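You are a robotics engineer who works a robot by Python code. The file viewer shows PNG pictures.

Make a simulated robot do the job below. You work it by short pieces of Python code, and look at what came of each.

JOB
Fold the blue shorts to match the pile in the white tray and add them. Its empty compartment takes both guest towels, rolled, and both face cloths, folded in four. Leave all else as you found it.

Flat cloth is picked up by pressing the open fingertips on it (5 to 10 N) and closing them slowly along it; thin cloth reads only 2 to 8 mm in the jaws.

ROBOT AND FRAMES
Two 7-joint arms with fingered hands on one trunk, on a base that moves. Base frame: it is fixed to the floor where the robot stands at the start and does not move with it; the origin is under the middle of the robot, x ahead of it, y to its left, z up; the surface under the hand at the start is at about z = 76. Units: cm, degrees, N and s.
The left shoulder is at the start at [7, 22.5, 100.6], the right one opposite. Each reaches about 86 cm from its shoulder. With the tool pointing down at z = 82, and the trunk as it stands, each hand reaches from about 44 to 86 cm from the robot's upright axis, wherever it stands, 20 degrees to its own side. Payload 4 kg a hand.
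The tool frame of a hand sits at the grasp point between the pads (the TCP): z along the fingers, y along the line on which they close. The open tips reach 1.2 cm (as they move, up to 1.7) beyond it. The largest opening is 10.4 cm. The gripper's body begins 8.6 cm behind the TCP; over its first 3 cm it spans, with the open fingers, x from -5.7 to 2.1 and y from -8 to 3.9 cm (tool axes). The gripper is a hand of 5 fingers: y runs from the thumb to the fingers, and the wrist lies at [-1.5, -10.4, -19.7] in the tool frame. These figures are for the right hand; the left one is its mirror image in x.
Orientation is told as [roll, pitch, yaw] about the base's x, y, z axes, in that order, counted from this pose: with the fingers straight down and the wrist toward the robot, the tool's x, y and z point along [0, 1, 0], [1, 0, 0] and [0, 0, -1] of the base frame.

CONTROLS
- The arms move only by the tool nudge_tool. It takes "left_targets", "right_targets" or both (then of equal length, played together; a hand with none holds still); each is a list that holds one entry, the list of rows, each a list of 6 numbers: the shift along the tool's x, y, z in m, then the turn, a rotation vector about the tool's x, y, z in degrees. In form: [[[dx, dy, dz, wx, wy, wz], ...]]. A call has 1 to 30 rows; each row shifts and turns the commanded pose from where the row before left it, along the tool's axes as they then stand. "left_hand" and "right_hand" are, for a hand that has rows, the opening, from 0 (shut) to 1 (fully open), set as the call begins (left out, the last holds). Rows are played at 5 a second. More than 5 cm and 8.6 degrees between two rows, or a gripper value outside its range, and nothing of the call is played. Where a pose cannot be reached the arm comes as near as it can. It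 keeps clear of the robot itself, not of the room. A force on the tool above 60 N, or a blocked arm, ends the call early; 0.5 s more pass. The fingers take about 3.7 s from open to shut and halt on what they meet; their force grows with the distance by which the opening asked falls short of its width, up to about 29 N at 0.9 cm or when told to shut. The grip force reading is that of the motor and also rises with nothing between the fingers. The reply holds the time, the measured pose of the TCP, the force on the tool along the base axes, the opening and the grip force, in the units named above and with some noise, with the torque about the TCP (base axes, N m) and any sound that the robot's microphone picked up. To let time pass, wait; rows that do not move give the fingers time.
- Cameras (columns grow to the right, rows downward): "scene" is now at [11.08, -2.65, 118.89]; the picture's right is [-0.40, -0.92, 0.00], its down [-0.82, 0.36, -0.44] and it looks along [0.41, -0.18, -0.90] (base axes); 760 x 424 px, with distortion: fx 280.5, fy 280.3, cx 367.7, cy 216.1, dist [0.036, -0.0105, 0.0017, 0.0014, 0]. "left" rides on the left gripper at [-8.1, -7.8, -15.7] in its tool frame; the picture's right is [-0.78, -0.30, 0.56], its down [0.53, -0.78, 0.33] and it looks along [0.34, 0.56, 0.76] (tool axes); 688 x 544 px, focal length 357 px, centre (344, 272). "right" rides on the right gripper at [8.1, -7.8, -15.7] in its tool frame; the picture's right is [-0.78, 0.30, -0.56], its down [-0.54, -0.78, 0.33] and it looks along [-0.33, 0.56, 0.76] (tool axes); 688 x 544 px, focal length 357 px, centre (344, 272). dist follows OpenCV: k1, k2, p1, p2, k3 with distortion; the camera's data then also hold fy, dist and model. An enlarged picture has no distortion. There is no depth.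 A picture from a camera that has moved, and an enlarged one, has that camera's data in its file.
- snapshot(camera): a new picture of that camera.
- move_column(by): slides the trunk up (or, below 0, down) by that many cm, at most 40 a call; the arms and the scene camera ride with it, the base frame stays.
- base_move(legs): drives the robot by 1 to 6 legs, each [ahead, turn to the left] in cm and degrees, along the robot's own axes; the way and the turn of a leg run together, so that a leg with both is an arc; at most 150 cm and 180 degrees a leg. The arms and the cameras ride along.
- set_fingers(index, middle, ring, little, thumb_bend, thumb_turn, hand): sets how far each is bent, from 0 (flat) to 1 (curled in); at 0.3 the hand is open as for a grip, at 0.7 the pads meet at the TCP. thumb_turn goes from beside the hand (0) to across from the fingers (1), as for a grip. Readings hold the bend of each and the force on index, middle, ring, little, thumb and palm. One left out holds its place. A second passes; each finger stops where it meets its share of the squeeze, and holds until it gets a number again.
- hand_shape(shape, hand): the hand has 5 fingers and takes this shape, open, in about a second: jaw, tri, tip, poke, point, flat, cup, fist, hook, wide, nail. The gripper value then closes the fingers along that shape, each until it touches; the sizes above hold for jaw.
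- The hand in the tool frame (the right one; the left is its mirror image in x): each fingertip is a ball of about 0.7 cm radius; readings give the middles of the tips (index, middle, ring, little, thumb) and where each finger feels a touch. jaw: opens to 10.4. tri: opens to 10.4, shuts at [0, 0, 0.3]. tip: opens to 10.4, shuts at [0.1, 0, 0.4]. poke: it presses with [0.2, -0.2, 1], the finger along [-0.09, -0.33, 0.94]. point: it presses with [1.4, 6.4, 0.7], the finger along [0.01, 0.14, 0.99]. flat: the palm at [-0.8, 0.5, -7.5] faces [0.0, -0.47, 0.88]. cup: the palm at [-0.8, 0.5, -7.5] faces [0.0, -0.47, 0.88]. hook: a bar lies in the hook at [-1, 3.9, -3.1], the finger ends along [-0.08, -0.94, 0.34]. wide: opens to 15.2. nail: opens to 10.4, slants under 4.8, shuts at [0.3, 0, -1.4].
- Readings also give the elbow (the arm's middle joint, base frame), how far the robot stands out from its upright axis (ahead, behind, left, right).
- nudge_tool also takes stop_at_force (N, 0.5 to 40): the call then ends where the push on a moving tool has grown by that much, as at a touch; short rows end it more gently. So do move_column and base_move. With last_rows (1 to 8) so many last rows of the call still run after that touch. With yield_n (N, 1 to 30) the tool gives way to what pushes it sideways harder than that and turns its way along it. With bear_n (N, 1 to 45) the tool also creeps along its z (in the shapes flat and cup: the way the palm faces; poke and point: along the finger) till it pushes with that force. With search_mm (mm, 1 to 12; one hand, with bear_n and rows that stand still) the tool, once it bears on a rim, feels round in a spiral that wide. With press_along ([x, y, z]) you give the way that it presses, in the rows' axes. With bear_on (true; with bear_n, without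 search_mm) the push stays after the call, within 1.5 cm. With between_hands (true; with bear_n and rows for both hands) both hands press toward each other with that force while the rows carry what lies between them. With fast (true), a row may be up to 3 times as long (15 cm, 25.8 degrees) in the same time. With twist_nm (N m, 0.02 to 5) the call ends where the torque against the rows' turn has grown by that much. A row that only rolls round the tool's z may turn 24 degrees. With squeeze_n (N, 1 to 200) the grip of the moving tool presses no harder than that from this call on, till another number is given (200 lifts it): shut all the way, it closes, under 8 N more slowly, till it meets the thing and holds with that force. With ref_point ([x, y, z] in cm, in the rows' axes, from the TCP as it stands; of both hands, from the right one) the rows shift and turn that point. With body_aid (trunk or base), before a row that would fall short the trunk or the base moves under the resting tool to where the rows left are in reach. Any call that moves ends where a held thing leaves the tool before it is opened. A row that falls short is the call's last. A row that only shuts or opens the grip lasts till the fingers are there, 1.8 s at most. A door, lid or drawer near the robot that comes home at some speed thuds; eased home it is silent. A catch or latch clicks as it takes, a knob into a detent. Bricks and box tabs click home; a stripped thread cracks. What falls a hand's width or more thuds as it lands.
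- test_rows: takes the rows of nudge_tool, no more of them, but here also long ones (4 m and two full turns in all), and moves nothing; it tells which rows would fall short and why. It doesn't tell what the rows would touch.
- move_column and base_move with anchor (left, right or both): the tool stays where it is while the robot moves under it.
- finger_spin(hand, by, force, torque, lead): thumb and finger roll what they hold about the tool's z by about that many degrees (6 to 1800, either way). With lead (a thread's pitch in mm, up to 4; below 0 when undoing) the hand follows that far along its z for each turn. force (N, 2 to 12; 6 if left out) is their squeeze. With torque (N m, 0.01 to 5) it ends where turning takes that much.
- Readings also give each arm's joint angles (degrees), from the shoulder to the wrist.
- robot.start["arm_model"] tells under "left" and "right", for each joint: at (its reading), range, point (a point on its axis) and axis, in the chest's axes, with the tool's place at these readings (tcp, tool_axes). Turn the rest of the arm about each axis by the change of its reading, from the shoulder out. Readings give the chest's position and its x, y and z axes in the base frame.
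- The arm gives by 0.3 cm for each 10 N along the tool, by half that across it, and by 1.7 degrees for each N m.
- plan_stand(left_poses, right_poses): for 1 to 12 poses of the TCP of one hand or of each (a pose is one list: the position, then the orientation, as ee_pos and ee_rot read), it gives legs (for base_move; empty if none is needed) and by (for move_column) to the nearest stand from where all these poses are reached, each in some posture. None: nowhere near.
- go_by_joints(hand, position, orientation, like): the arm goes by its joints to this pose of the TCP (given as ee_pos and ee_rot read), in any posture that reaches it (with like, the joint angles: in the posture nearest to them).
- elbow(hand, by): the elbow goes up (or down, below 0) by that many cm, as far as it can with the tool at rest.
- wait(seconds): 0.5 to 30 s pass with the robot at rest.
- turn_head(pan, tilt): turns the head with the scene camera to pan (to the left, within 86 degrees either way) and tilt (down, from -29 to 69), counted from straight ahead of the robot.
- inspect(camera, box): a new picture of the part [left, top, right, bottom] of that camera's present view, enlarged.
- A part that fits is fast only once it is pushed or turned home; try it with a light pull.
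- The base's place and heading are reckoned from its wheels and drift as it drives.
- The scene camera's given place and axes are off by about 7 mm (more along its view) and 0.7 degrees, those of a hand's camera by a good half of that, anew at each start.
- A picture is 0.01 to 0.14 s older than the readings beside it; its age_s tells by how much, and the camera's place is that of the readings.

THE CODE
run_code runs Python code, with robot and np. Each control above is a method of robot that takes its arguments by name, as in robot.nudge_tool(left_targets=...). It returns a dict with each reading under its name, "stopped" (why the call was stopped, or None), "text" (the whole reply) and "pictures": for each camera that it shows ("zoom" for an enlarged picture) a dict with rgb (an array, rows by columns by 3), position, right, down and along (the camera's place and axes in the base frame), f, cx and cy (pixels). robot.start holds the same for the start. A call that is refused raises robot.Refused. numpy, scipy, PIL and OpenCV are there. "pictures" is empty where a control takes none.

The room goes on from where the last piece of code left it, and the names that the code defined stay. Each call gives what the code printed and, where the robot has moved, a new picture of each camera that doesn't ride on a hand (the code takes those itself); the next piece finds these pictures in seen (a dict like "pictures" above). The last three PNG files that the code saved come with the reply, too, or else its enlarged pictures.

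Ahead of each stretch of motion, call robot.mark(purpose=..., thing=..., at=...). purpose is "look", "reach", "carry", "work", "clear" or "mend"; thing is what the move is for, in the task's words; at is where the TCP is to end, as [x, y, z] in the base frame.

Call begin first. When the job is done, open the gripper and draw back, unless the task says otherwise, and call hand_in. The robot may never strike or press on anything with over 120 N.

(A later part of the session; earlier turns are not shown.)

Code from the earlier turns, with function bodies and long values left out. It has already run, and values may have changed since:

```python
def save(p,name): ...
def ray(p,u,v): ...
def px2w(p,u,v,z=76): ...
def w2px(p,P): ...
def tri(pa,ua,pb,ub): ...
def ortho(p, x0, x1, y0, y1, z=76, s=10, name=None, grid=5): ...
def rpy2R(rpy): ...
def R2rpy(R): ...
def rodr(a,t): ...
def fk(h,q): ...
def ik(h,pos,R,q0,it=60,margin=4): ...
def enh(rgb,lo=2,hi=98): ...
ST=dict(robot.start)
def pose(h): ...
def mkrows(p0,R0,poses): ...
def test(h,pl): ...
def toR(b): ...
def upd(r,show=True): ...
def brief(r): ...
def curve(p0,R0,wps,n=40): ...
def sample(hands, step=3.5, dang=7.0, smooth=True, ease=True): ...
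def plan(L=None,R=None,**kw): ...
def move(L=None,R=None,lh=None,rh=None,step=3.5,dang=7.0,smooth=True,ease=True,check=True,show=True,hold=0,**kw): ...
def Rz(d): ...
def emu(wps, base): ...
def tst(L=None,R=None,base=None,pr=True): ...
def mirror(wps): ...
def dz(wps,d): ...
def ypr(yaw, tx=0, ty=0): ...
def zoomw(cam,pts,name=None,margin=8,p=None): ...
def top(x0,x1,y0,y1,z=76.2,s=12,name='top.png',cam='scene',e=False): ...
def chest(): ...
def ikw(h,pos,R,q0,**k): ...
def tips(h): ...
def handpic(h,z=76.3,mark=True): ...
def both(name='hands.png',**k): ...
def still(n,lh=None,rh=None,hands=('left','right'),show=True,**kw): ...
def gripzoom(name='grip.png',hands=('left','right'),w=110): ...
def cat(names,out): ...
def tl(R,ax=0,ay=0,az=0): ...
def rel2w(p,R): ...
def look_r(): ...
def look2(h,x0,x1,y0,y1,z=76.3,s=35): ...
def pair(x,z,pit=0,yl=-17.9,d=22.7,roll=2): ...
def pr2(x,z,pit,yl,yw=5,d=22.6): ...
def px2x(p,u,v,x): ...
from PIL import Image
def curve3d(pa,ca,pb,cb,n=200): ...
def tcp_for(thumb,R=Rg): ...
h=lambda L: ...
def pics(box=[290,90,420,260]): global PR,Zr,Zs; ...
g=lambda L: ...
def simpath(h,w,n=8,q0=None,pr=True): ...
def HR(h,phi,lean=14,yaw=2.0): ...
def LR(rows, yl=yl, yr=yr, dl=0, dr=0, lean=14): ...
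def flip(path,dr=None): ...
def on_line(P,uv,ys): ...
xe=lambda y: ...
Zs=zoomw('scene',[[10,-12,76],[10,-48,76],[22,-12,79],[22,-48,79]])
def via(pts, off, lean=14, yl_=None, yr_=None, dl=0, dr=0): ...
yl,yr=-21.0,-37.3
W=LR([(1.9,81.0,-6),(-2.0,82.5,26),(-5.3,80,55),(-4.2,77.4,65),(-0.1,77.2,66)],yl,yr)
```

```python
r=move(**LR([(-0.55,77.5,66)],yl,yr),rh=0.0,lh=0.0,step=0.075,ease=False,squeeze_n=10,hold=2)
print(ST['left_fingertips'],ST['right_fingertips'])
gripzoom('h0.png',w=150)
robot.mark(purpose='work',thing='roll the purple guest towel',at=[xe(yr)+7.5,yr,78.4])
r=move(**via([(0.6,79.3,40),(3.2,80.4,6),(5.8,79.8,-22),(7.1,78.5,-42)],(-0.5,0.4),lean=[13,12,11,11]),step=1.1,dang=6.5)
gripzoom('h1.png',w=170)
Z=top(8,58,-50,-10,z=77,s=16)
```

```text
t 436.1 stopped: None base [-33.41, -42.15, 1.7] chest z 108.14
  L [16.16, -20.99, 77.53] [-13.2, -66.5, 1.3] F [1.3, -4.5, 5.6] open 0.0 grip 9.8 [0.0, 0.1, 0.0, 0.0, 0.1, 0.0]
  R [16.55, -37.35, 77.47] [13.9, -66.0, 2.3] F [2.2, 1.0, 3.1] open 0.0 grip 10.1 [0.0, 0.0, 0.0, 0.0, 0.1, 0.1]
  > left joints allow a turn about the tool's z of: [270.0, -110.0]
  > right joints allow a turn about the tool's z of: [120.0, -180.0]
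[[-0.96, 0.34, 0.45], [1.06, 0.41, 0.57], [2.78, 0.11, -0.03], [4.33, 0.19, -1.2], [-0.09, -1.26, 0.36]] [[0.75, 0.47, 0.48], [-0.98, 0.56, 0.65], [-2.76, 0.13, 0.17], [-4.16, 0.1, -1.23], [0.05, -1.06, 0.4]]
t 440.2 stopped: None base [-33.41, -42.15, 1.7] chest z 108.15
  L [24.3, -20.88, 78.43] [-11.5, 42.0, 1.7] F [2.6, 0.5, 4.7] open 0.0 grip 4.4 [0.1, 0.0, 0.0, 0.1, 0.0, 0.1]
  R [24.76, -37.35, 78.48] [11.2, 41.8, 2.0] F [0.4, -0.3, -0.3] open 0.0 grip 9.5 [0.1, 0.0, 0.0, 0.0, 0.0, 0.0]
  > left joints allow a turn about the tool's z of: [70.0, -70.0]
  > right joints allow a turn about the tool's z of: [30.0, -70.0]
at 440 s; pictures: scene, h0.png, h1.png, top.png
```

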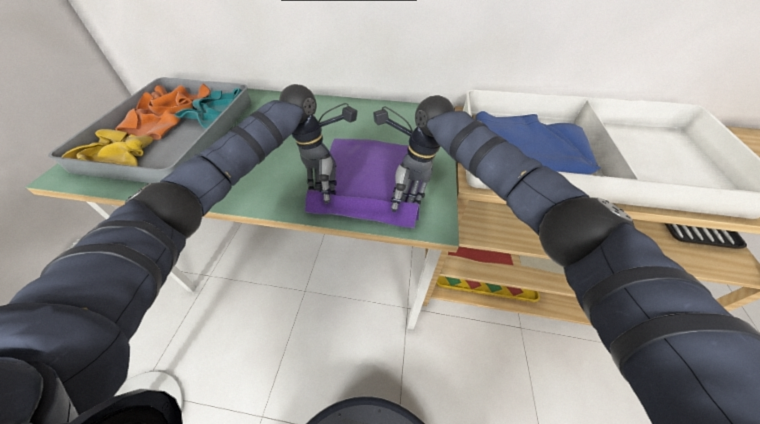

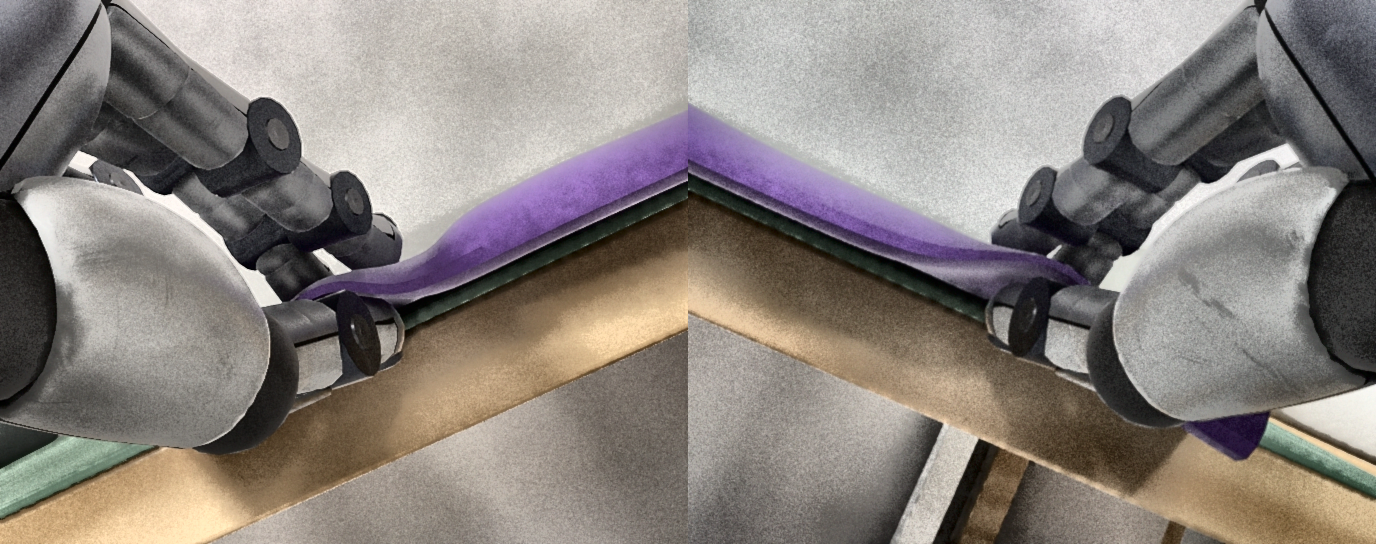

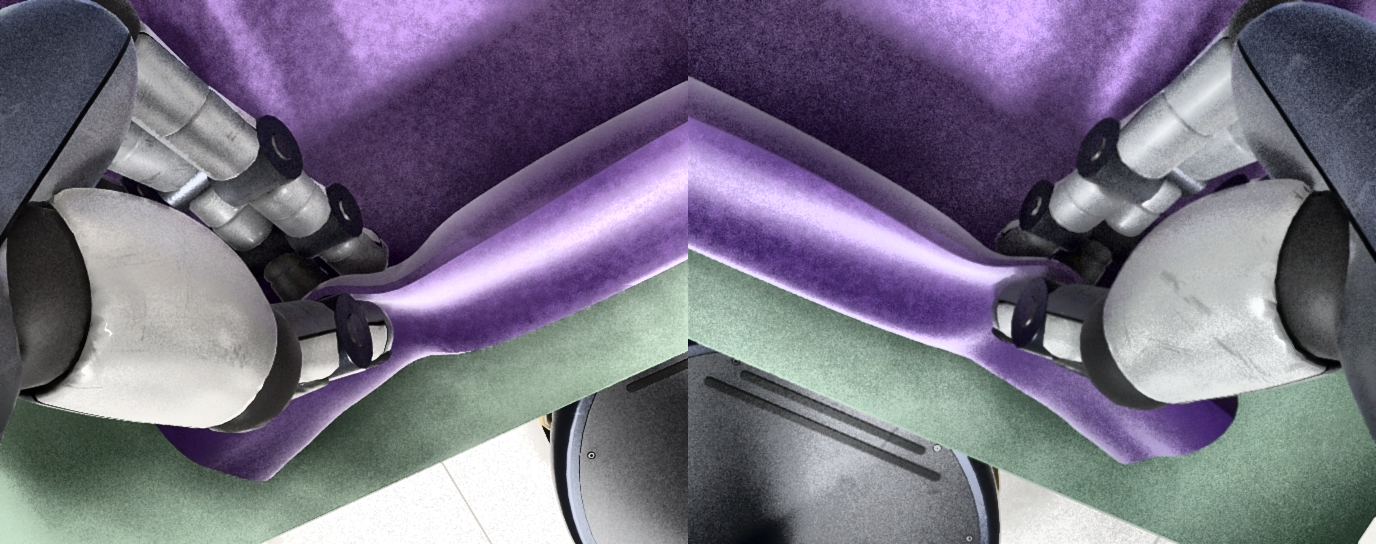

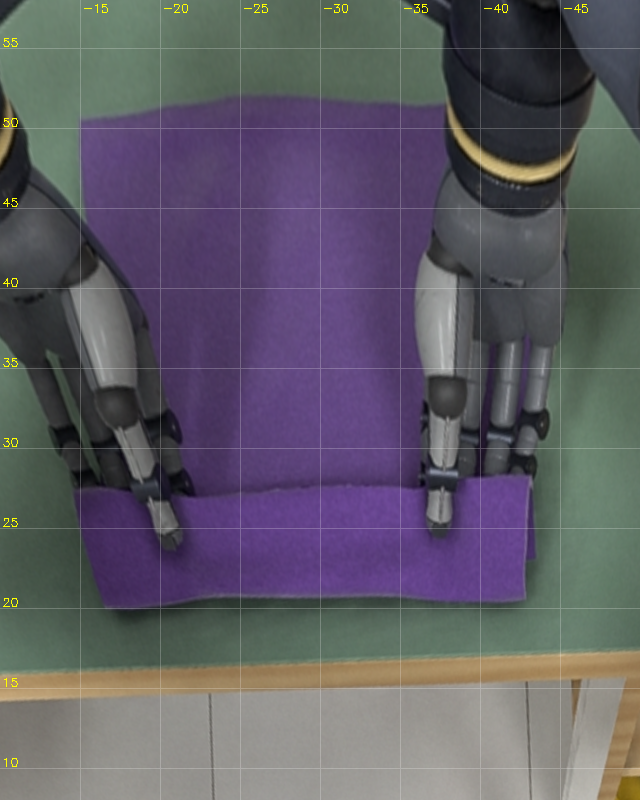

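```python
r=move(**via([(9.3,78.0,-30),(11.2,77.8,-11)],[(1.2,0.4),(1.55,0.4)],lean=[11,12]),lh=0.15,rh=0.15,squeeze_n=200,step=0.6,dang=5,show=False)
gripzoom('h1.png',w=170)
robot.mark(purpose='reach',thing='top of the purple roll',at=[14,-36,73])
r=move(L=[([26,-20.8,81.5],HR('left',-6,11)),([18,-19.5,87],rpy2R([0,-24,-14]))],R=[([26.5,-37.5,81.5],HR('right',-6,11)),([18.5,-39,87],rpy2R([0,-24,18]))],step=2.4,dang=8,show=False)
upd(robot.hand_shape(shape='flat',hand='left'),False);upd(robot.hand_shape(shape='flat',hand='right'))
print(ST['left_fingertips'],ST['right_fingertips'],ST['right_bend'])
Z=top(8,58,-50,-10,z=77,s=14)
PL,PR=both(mark=False)
```

```text
t 445.9 stopped: None base [-33.41, -42.15, 1.7] chest z 108.13
  L [18.0, -19.56, 86.96] [0.3, -24.0, -14.0] F [-0.9, -0.6, 2.9] open 0.0 grip 0.2 [0.0, 0.1, 0.1, 0.0, 0.0, 0.0]
  R [18.51, -39.06, 86.95] [-0.2, -24.1, 18.2] F [-0.1, -0.2, 0.5] open 9.6 grip 0.1 [0.0, 0.0, 0.1, 0.0, 0.0, 0.0]
[[-1.15, 9.62, -2.5], [1.0, 10.52, -1.83], [3.31, 9.82, -2.55], [5.4, 7.6, -3.6], [-3.9, 5.68, -4.82]] [[1.17, 9.2, -1.98], [-1.14, 10.09, -1.31], [-3.24, 9.35, -1.91], [-5.48, 6.83, -2.92], [4.47, 5.37, -4.57]] [0.05, 0.04, 0.04, 0.11, 0.32, 0.06]
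at 446 s; pictures: scene, h1.png, top.png, hands.png
```

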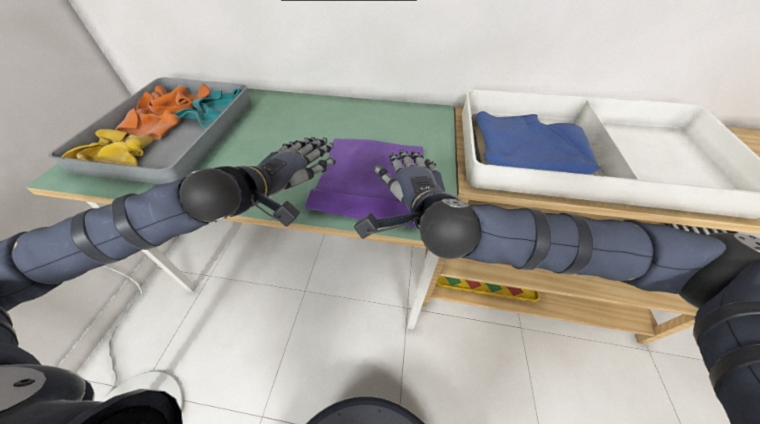

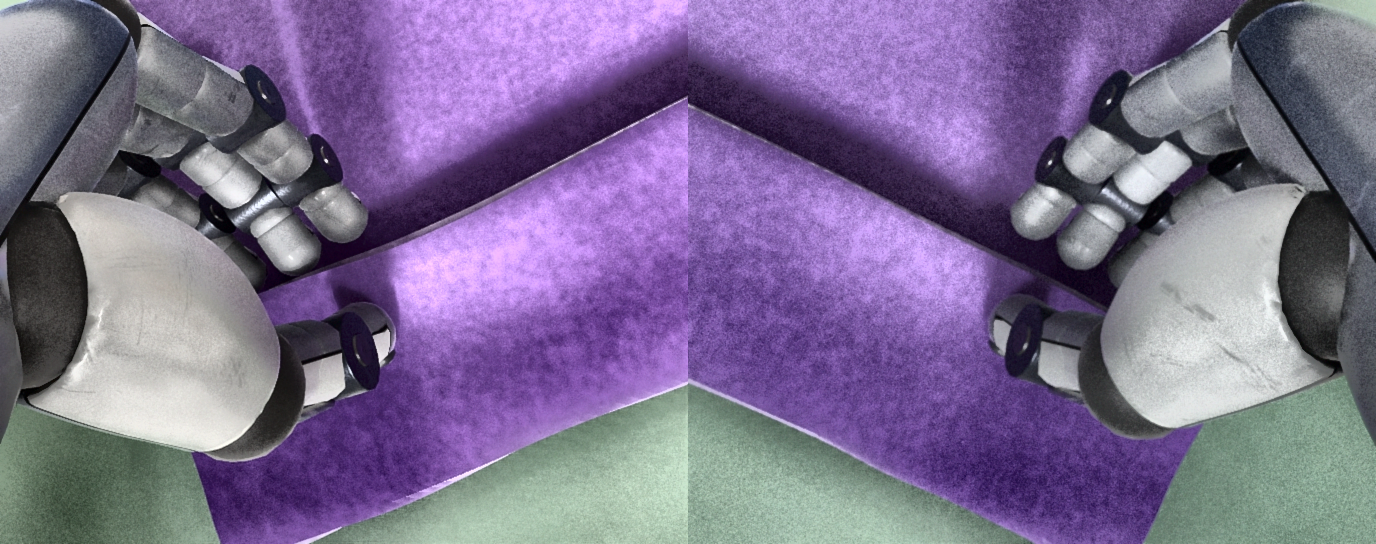

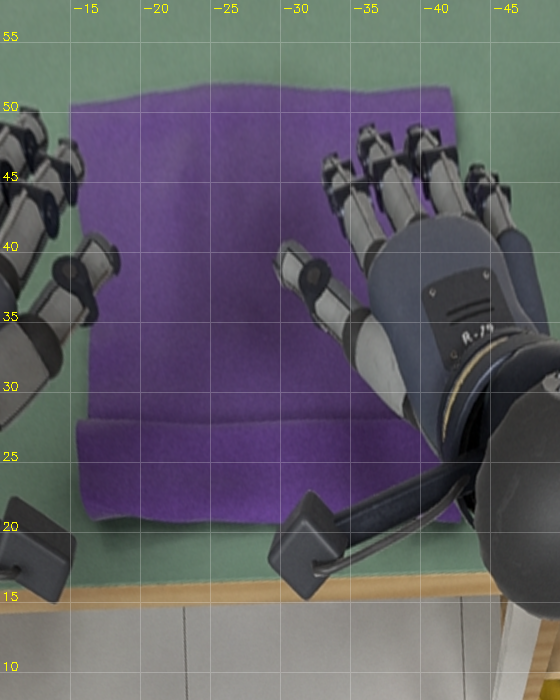

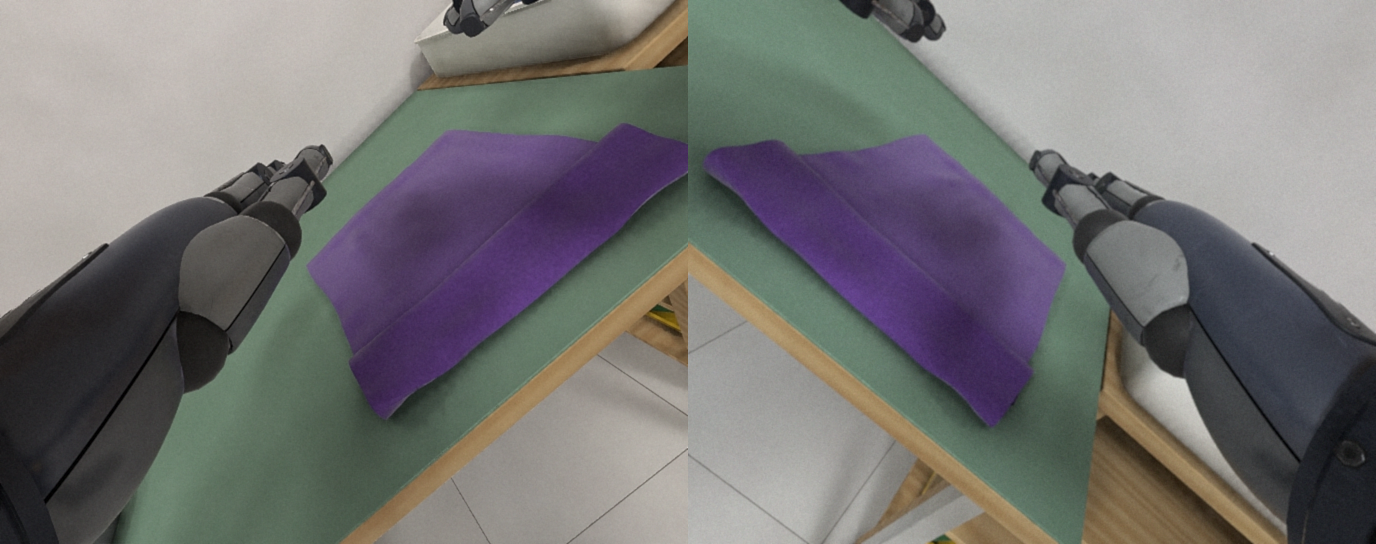

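```python
PL=robot.snapshot(camera='left')['pictures']['left'];PR=robot.snapshot(camera='right')['pictures']['right']
Zl=robot.inspect(camera='left',box=[300,90,688,430])['pictures']['zoom'];Zr=robot.inspect(camera='right',box=[0,100,388,440])['pictures']['zoom']
Image.fromarray((255*(np.hstack([Zl['rgb'],Zr['rgb']])/255.)**0.6).astype(np.uint8)).save('h.png')
S=robot.snapshot(camera='scene')['pictures']['scene']
print(PL['position'],PR['position'])
for z in (77.5,78,78.5):
    print(z,'front',px2w(PL,470,258,z).round(1),px2w(PR,885-688,240,z).round(1), 'scene x for ortho 27.8:',round(-20.4+(27.8+20.4)*(128.2-z)/(128.2-77),2))
```

```text
[  2.97 -24.24  98.09] [  3.08 -35.51  98.04]
77.5 front [ 28.  -29.1  77.5] [ 27.5 -26.5  77.5] scene x for ortho 27.8: 27.33
78 front [ 27.4 -29.   78. ] [ 26.9 -26.7  78. ] scene x for ortho 27.8: 26.86
78.5 front [ 26.8 -28.8  78.5] [ 26.3 -26.9  78.5] scene x for ortho 27.8: 26.39
at 446 s; pictures: h.png
```

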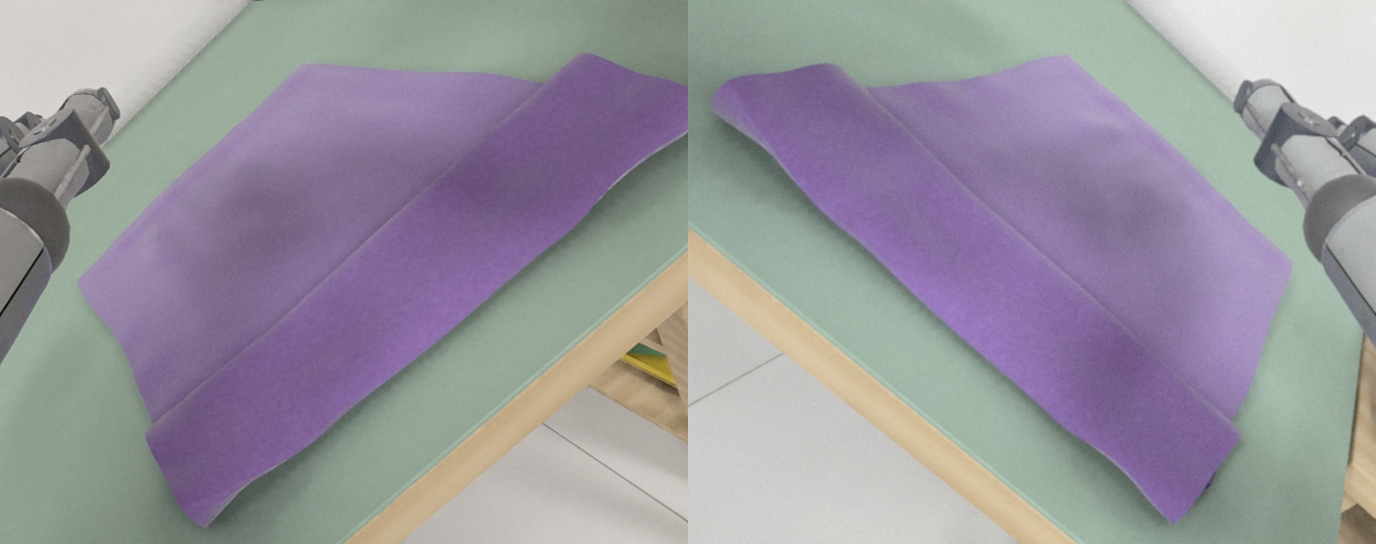

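```python
robot.mark(purpose='work',thing='tighten the core of the purple roll',at=[22.5,-36.9,77.6])
upd(robot.hand_shape(shape='jaw',hand='left'),False);upd(robot.hand_shape(shape='jaw',hand='right'),False)
yl,yr=-21.3,-36.9
def AB(rows,lean=11,yaw=0.5,dl=0,dr=0):
    return dict(L=[([x+dl,yl,z],HR('left',p,lean,yaw)) for x,z,p in rows],R=[([x+dr,yr,z],HR('right',p,lean,yaw)) for x,z,p in rows])
r=move(**AB([(23.3,81.5,8),(23.95,77.6,4.8)]),lh=0.69,rh=0.69,step=1.6,dang=6,hold=1)
print(tips('left').round(1),tips('right').round(1))
gripzoom('h0.png',w=200)
r=move(**AB([(22.45,77.6,8)]),lh=0.33,rh=0.33,step=0.22,ease=False,hold=1)
gripzoom('h1.png',w=200)
Z=top(8,58,-50,-10,z=77,s=14)
```

```text
t 450.8 stopped: None base [-33.41, -42.15, 1.7] chest z 108.15
  L [23.97, -21.27, 77.63] [-11.2, -4.6, 0.4] F [0.3, -0.8, 4.2] open 7.24 grip 0.1 [0.0, 0.0, 0.0, 0.0, 0.3, 0.0]
  R [23.92, -36.81, 77.56] [11.3, -4.7, 0.2] F [-0.7, 0.4, 0.5] open 7.0 grip 0.0 [0.0, 0.0, 0.0, 0.0, 0.1, 0.1]
  > left joints allow a turn about the tool's z of: [200.0, -130.0]
  > right joints allow a turn about the tool's z of: [130.0, -60.0]
[[ 28.4 -21.9  77.7]
 [ 28.2 -20.2  77.3]
 [ 28.4 -18.5  77.4]
 [ 28.4 -16.8  78.4]
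 [ 19.6 -21.3  77. ]] [[ 28.2 -36.2  77.7]
 [ 28.2 -37.8  77.4]
 [ 28.3 -39.4  77.4]
 [ 28.5 -41.2  78.4]
 [ 19.6 -36.8  77. ]]
t 452.8 stopped: None base [-33.41, -42.15, 1.7] chest z 108.24
  L [22.42, -21.32, 77.6] [-10.8, -7.9, 0.3] F [0.6, -0.4, 4.1] open 2.23 grip 1.5 [0.0, 0.0, 0.0, 0.0, 0.0, 0.1]
  R [22.46, -36.97, 77.66] [11.1, -7.9, 0.7] F [-0.7, 0.4, -0.1] open 1.97 grip 1.0 [0.0, 0.0, 0.0, 0.1, 0.0, 0.1]
  > left joints allow a turn about the tool's z of: [210.0, -70.0]
  > right joints allow a turn about the tool's z of: [110.0, -60.0]
at 453 s; pictures: scene, h0.png, h1.png, top.png
```

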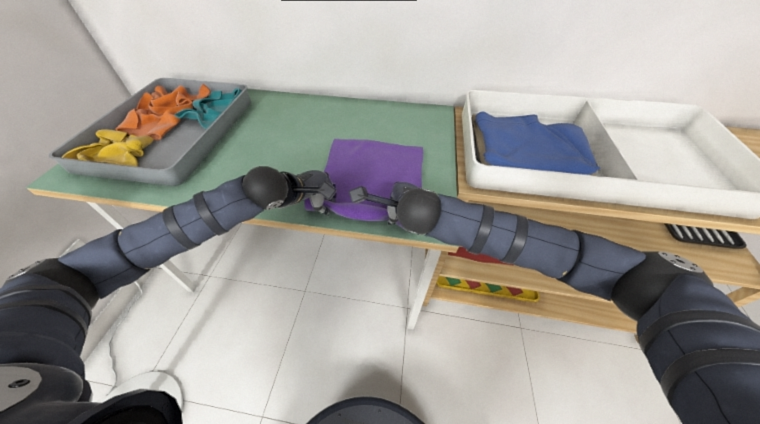

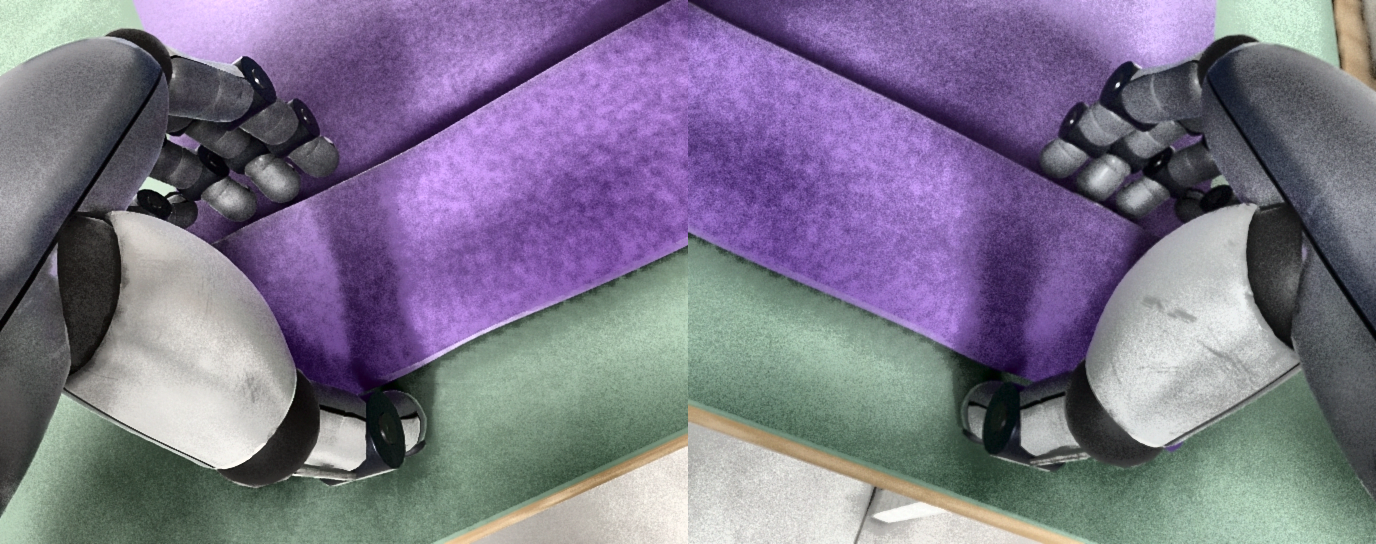

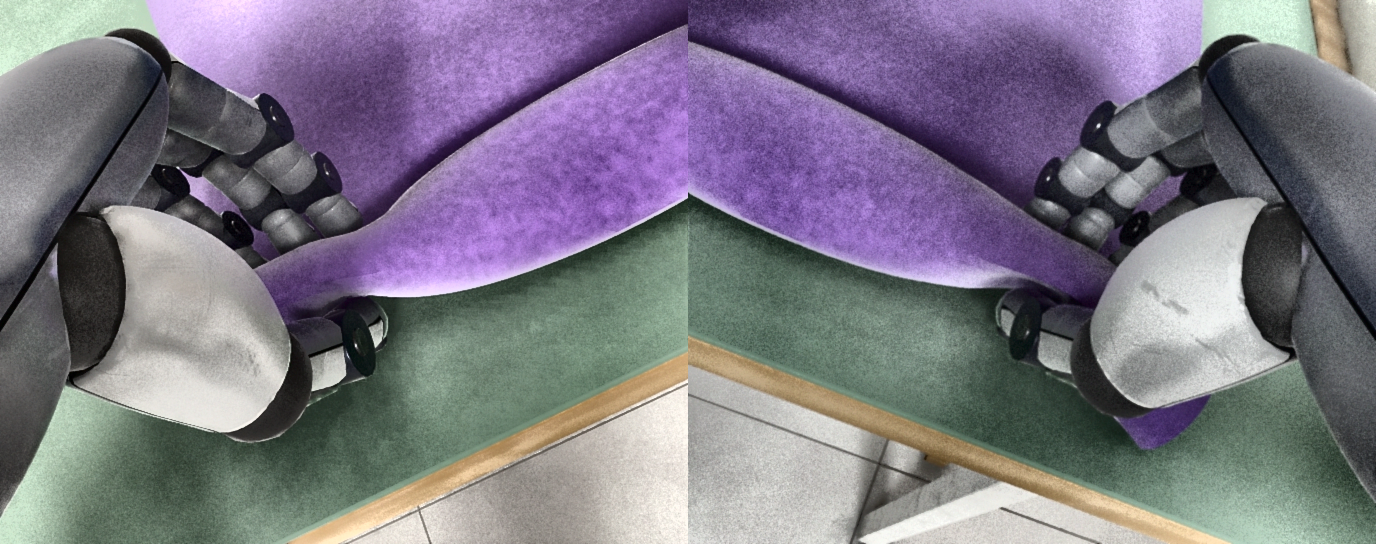

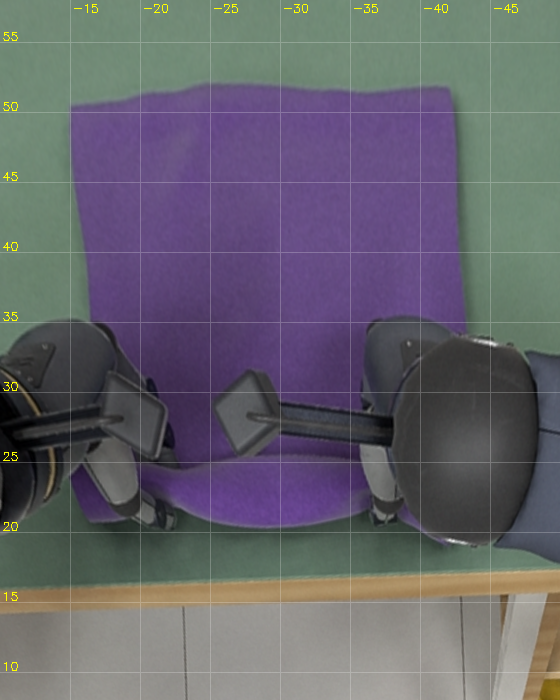

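```python
def viaA(pts,off,lean=11,yaw=0.5,dl=0,dr=0):
    out={'L':[],'R':[]}
    for i,(x,z,p) in enumerate(pts):
        ln=lean[i] if hasattr(lean,'__len__') else lean
        o=off[i] if hasattr(off[0],'__len__') else off
        for k,h,y,d in (('L','left',yl,dl),('R','right',yr,dr)):
            R=HR(h,p,ln,yaw);out[k].append((np.array([x+d,y,z])-R@np.array([0,o[0],o[1]]),R))
    return out
print(ST['left_fingertips'],ST['right_fingertips'])
robot.mark(purpose='work',thing='roll the purple guest towel',at=[28.5,yr,79])
r=move(**viaA([(24.9,77.9,-16),(26.3,78.1,-42)],(1.8,0.4),lean=[11,12]),step=0.7,dang=6,show=False)
gripzoom('h0.png',w=200)
r=move(**viaA([(28.3,78.05,-33),(30.4,77.9,-22)],[(2.0,0.4),(2.15,0.4)],lean=12),lh=0.28,rh=0.28,step=0.7,dang=5)
gripzoom('h1.png',w=200)
Z=top(8,58,-50,-10,z=77.5,s=14)
```

```text
[[-0.63, 1.57, 0.32], [1.13, 1.77, 0.31], [2.84, 1.31, -0.02], [4.31, 1.49, -1.18], [0.05, -1.65, 0.21]] [[0.55, 1.52, 0.39], [-1.12, 1.71, 0.26], [-2.72, 1.2, 0.0], [-4.32, 1.45, -1.23], [0.12, -1.49, 0.24]]
t 456.9 stopped: None base [-33.41, -42.15, 1.7] chest z 108.19
  L [28.6, -21.22, 79.11] [-11.6, 22.1, 0.4] F [-0.1, 0.8, 5.1] open 2.86 grip 0.1 [0.0, 0.0, 0.0, 0.0, 0.0, 0.0]
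  R [28.58, -36.92, 79.06] [12.2, 22.0, 0.5] F [1.6, -0.5, -0.1] open 2.78 grip 0.0 [0.0, 0.0, 0.0, 0.0, 0.1, 0.0]
  > left joints allow a turn about the tool's z of: [80.0, -90.0]
  > right joints allow a turn about the tool's z of: [50.0, -80.0]
at 457 s; pictures: scene, h0.png, h1.png, top.png
```

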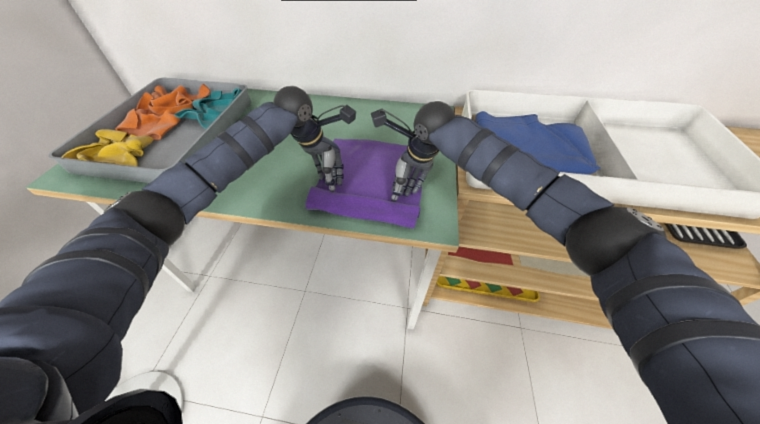

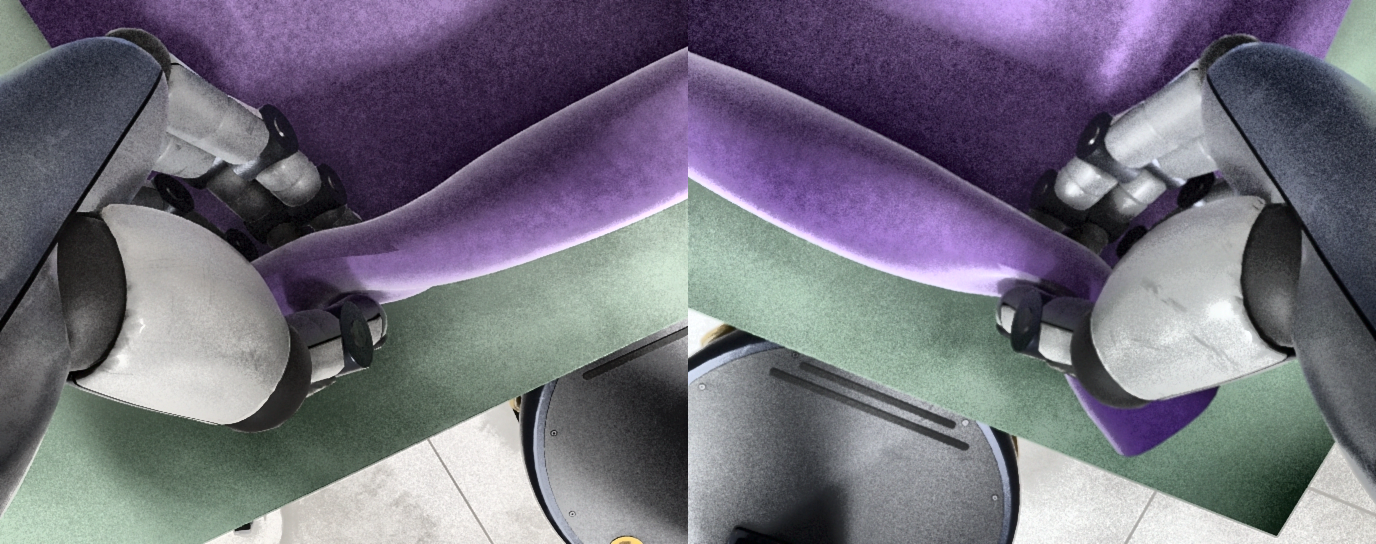

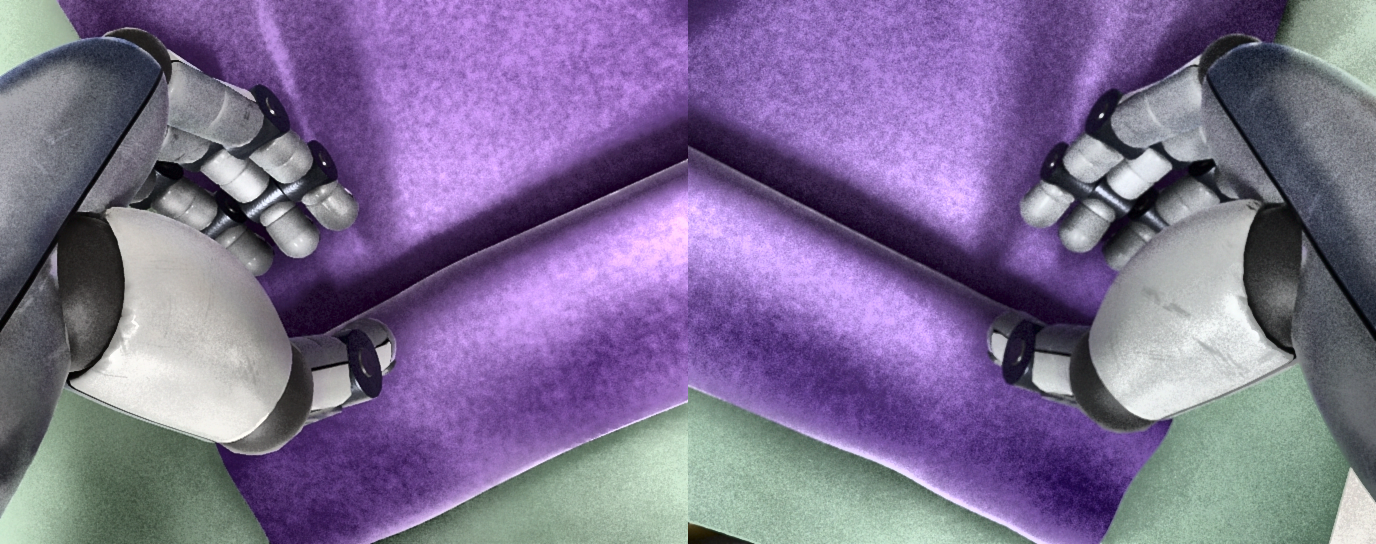

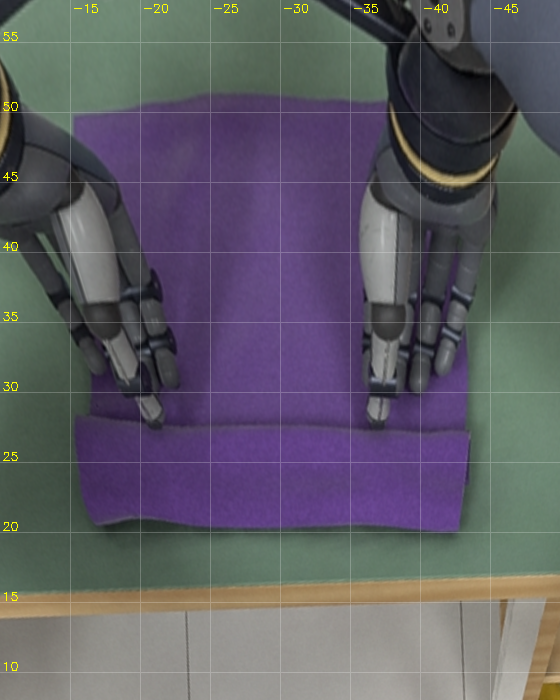

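```python
nrm=np.array([0,-0.47,0.883]);alg=np.array([0,0.883,0.47])
def Fp(h): return np.array([-1.1 if h=='right' else 1.1,0,0])+7.4*alg-6.05*nrm
def FR(h,yaw=18,pitch=28): return rpy2R([0,-pitch,(yaw if h=='right' else -yaw)+1.0])
def FL(rows,yc=-29.3,dy=6.0,yaw=18,dl=0,dr=0):
    out={'L':[],'R':[]}
    for x,z,*p in rows:
        for k,h,s,d in (('L','left',1,dl),('R','right',-1,dr)):
            R=FR(h,yaw,*p);out[k].append((np.array([x+d,yc+s*dy+0.017*(x-24),z])-R@Fp(h),R))
    return out
W=FL([(24,81),(24.8,77.75),(37,78.0),(50,78.9)])
print([w[0].round(1) for w in W['L']],[w[0].round(1) for w in W['R']])
robot.mark(purpose='reach',thing='top of the purple roll',at=W['R'][1][0].round(1).tolist())
r=move(L=[([28,-21,82.5],HR('left',-14,11)),([18,-20.5,82],FR('left',15,20))],R=[([28,-37,82.5],HR('right',-14,11)),([18,-38,82],FR('right',15,20))],step=2.2,dang=8,show=False)
upd(robot.hand_shape(shape='flat',hand='left'),False);upd(robot.hand_shape(shape='flat',hand='right'),False)
tst(**W)
```

```text
[array([ 16.6, -22.2,  75. ]), array([ 17.4, -22.2,  71.7]), array([ 29.6, -22. ,  72. ]), array([ 42.6, -21.7,  72.9])] [array([ 16.6, -36.7,  75. ]), array([ 17.4, -36.7,  71.7]), array([ 29.6, -36.4,  72. ]), array([ 42.6, -36.2,  72.9])]
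every row is in reach
at 461 s; pictures: scene
```

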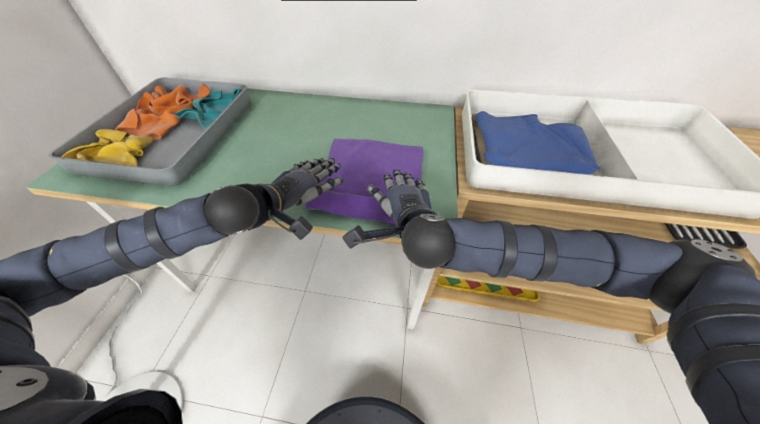

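```python
r=move(**FL([(24.4,81.5),(24.8,77.75)]),step=1.6,dang=6)
print(tips('left').round(1),tips('right').round(1))
PL,PR=both(name='h0.png',mark=False)
robot.mark(purpose='work',thing='roll the purple guest towel',at=[42.6,-36.2,72.9])
r=move(**FL([(37,78.0)]),step=1.0)
PL,PR=both(mark=False)
Z=top(8,58,-50,-10,z=77.5,s=14)
```

```text
t 463.0 stopped: None base [-33.41, -42.15, 1.7] chest z 108.12
  L [17.38, -22.21, 71.69] [-0.2, -27.9, -16.7] F [-0.4, -1.0, 3.7] open 0.0 grip 0.0 [0.1, 0.0, 0.1, 0.1, 0.0, 0.1]
  R [17.48, -36.76, 71.65] [-0.2, -28.2, 18.9] F [-1.4, 0.6, 0.9] open 0.0 grip 0.1 [0.1, 0.0, 0.1, 0.0, 0.0, 0.1]
  > left joints allow a turn about the tool's z of: [300.0, -130.0]
  > right joints allow a turn about the tool's z of: [90.0, -200.0]
[[ 24.1 -25.6  78.2]
 [ 25.8 -23.6  78.4]
 [ 25.5 -21.1  78.3]
 [ 23.7 -18.5  78.3]
 [ 18.9 -26.8  78.6]] [[ 24.  -33.3  78.3]
 [ 25.7 -34.9  78.4]
 [ 25.6 -37.4  78.4]
 [ 23.9 -40.3  78.4]
 [ 18.9 -32.   78.4]]
t 466.2 stopped: None base [-33.41, -42.15, 1.7] chest z 108.1
  L [29.64, -21.97, 71.96] [0.1, -28.2, -16.9] F [-0.4, -0.4, 6.1] open 0.0 grip 0.1 [0.0, 0.1, 0.0, 0.1, 0.1, 0.1]
  R [29.69, -36.35, 72.01] [0.1, -28.1, 19.1] F [-0.6, 0.0, 1.3] open 0.0 grip 0.0 [0.1, 0.0, 0.1, 0.0, 0.0, 0.0]
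  > left joints allow a turn about the tool's z of: [310.0, -210.0]
  > right joints allow a turn about the tool's z of: [110.0, -180.0]
at 466 s; pictures: scene, h0.png, hands.png, top.png
```

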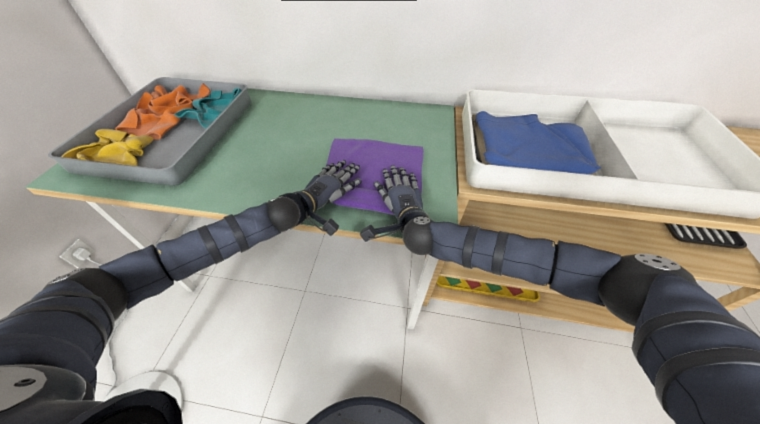

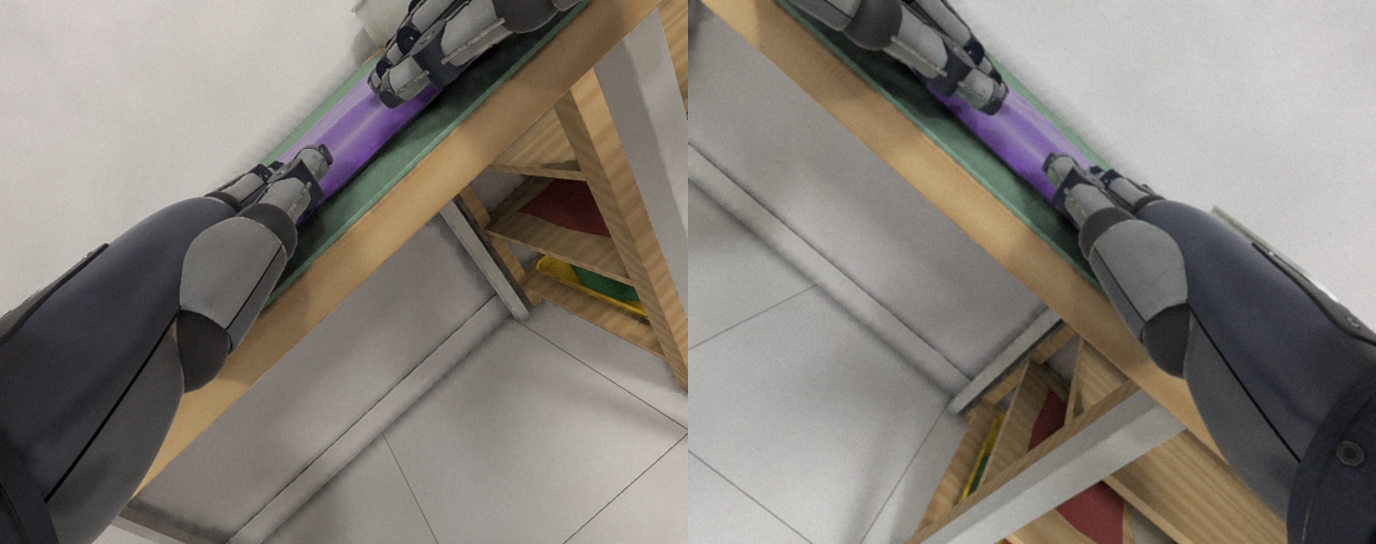

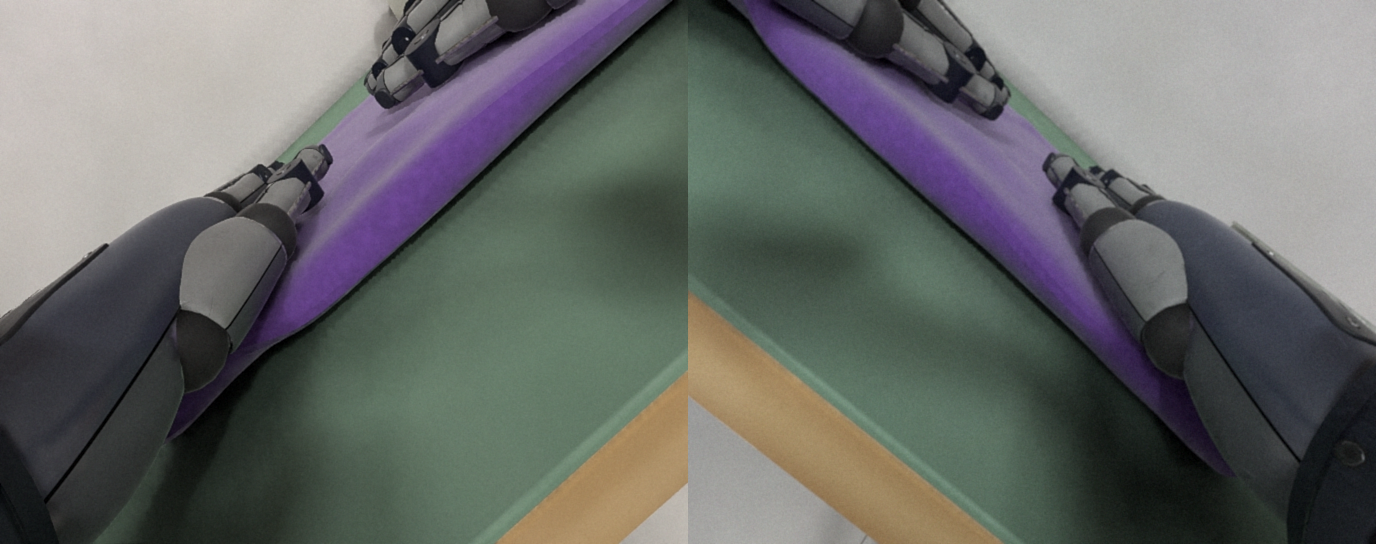

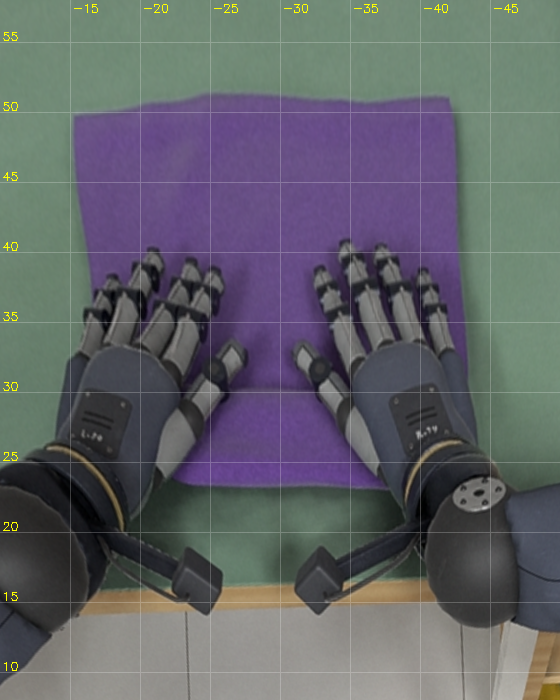

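```python
r=move(**FL([(38,77.7),(45,77.65)]),step=1.0)
PL,PR=both(mark=False)
Z=top(8,58,-50,-10,z=77.5,s=14)
```

```text
t 468.7 stopped: None base [-33.41, -42.15, 1.7] chest z 108.22
  L [37.53, -21.86, 71.64] [0.1, -27.9, -17.4] F [-2.3, -1.5, 3.1] open 0.0 grip 0.0 [0.1, 0.0, 0.0, 0.1, 0.1, 0.0]
  R [37.62, -36.38, 71.61] [0.1, -28.1, 19.1] F [-1.5, 0.6, 0.9] open 0.0 grip 0.0 [0.0, 0.0, 0.0, 0.0, 0.0, 0.0]
  > left joints allow a turn about the tool's z of: [90.0, -160.0]
  > right joints allow a turn about the tool's z of: [80.0, -90.0]
at 469 s; pictures: scene, hands.png, top.png
```

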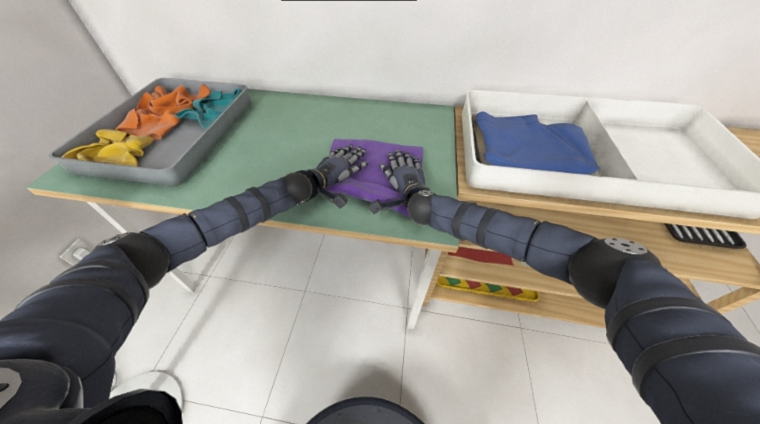

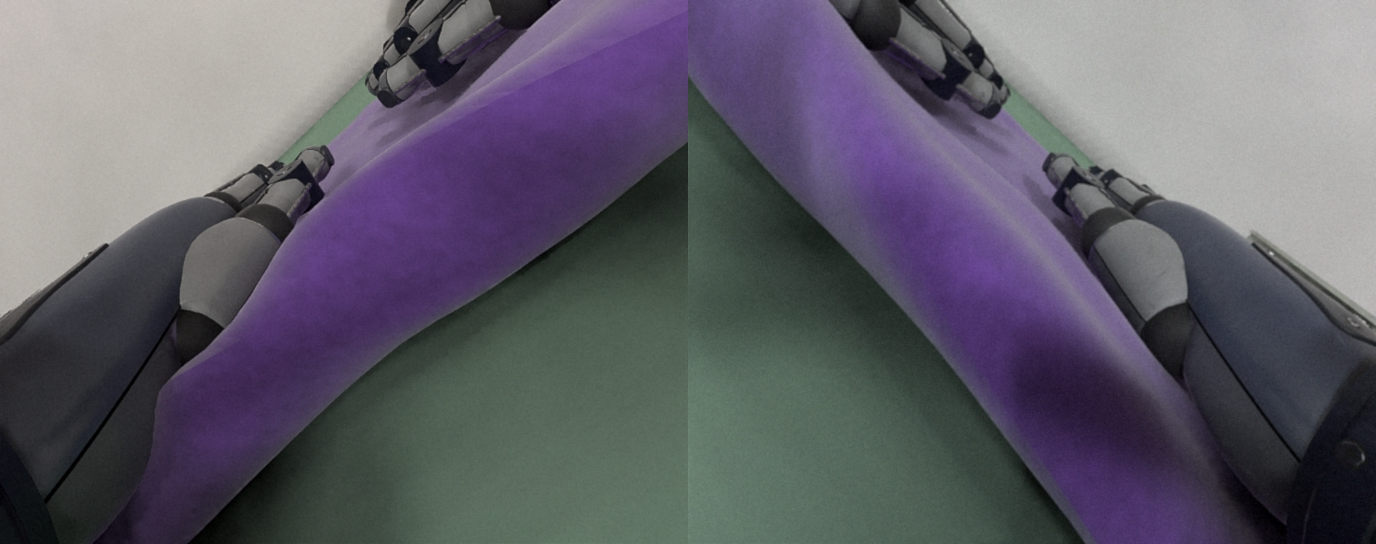

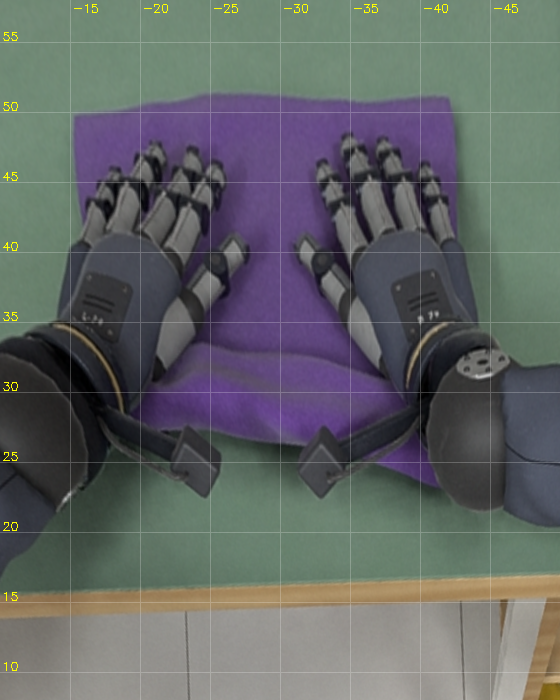

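```python
robot.mark(purpose='reach',thing='top of the purple roll',at=[20,-37,77])
r=move(**FL([(44.5,81.5),(38,85),(30,85)]),step=2.2)
PL,PR=both(mark=False)
Z=top(8,58,-50,-10,z=77.5,s=14)
print(PL['position'],PR['position'])
```

```text
t 471.2 stopped: None base [-33.41, -42.15, 1.7] chest z 108.1
  L [22.65, -22.1, 78.92] [0.1, -28.1, -16.8] F [-1.3, -1.5, 3.5] open 0.0 grip 0.0 [0.0, 0.0, 0.0, 0.1, 0.0, 0.0]
  R [22.65, -36.54, 78.92] [0.3, -27.6, 18.5] F [0.8, -0.1, -0.2] open 0.0 grip 0.1 [0.1, 0.0, 0.1, 0.1, 0.0, 0.1]
  > left joints allow a turn about the tool's z of: [40.0, -120.0]
  > right joints allow a turn about the tool's z of: [80.0, -200.0]
[  6.66 -25.76  89.08] [  6.6 -33.4  89.2]
at 471 s; pictures: scene, hands.png, top.png
```

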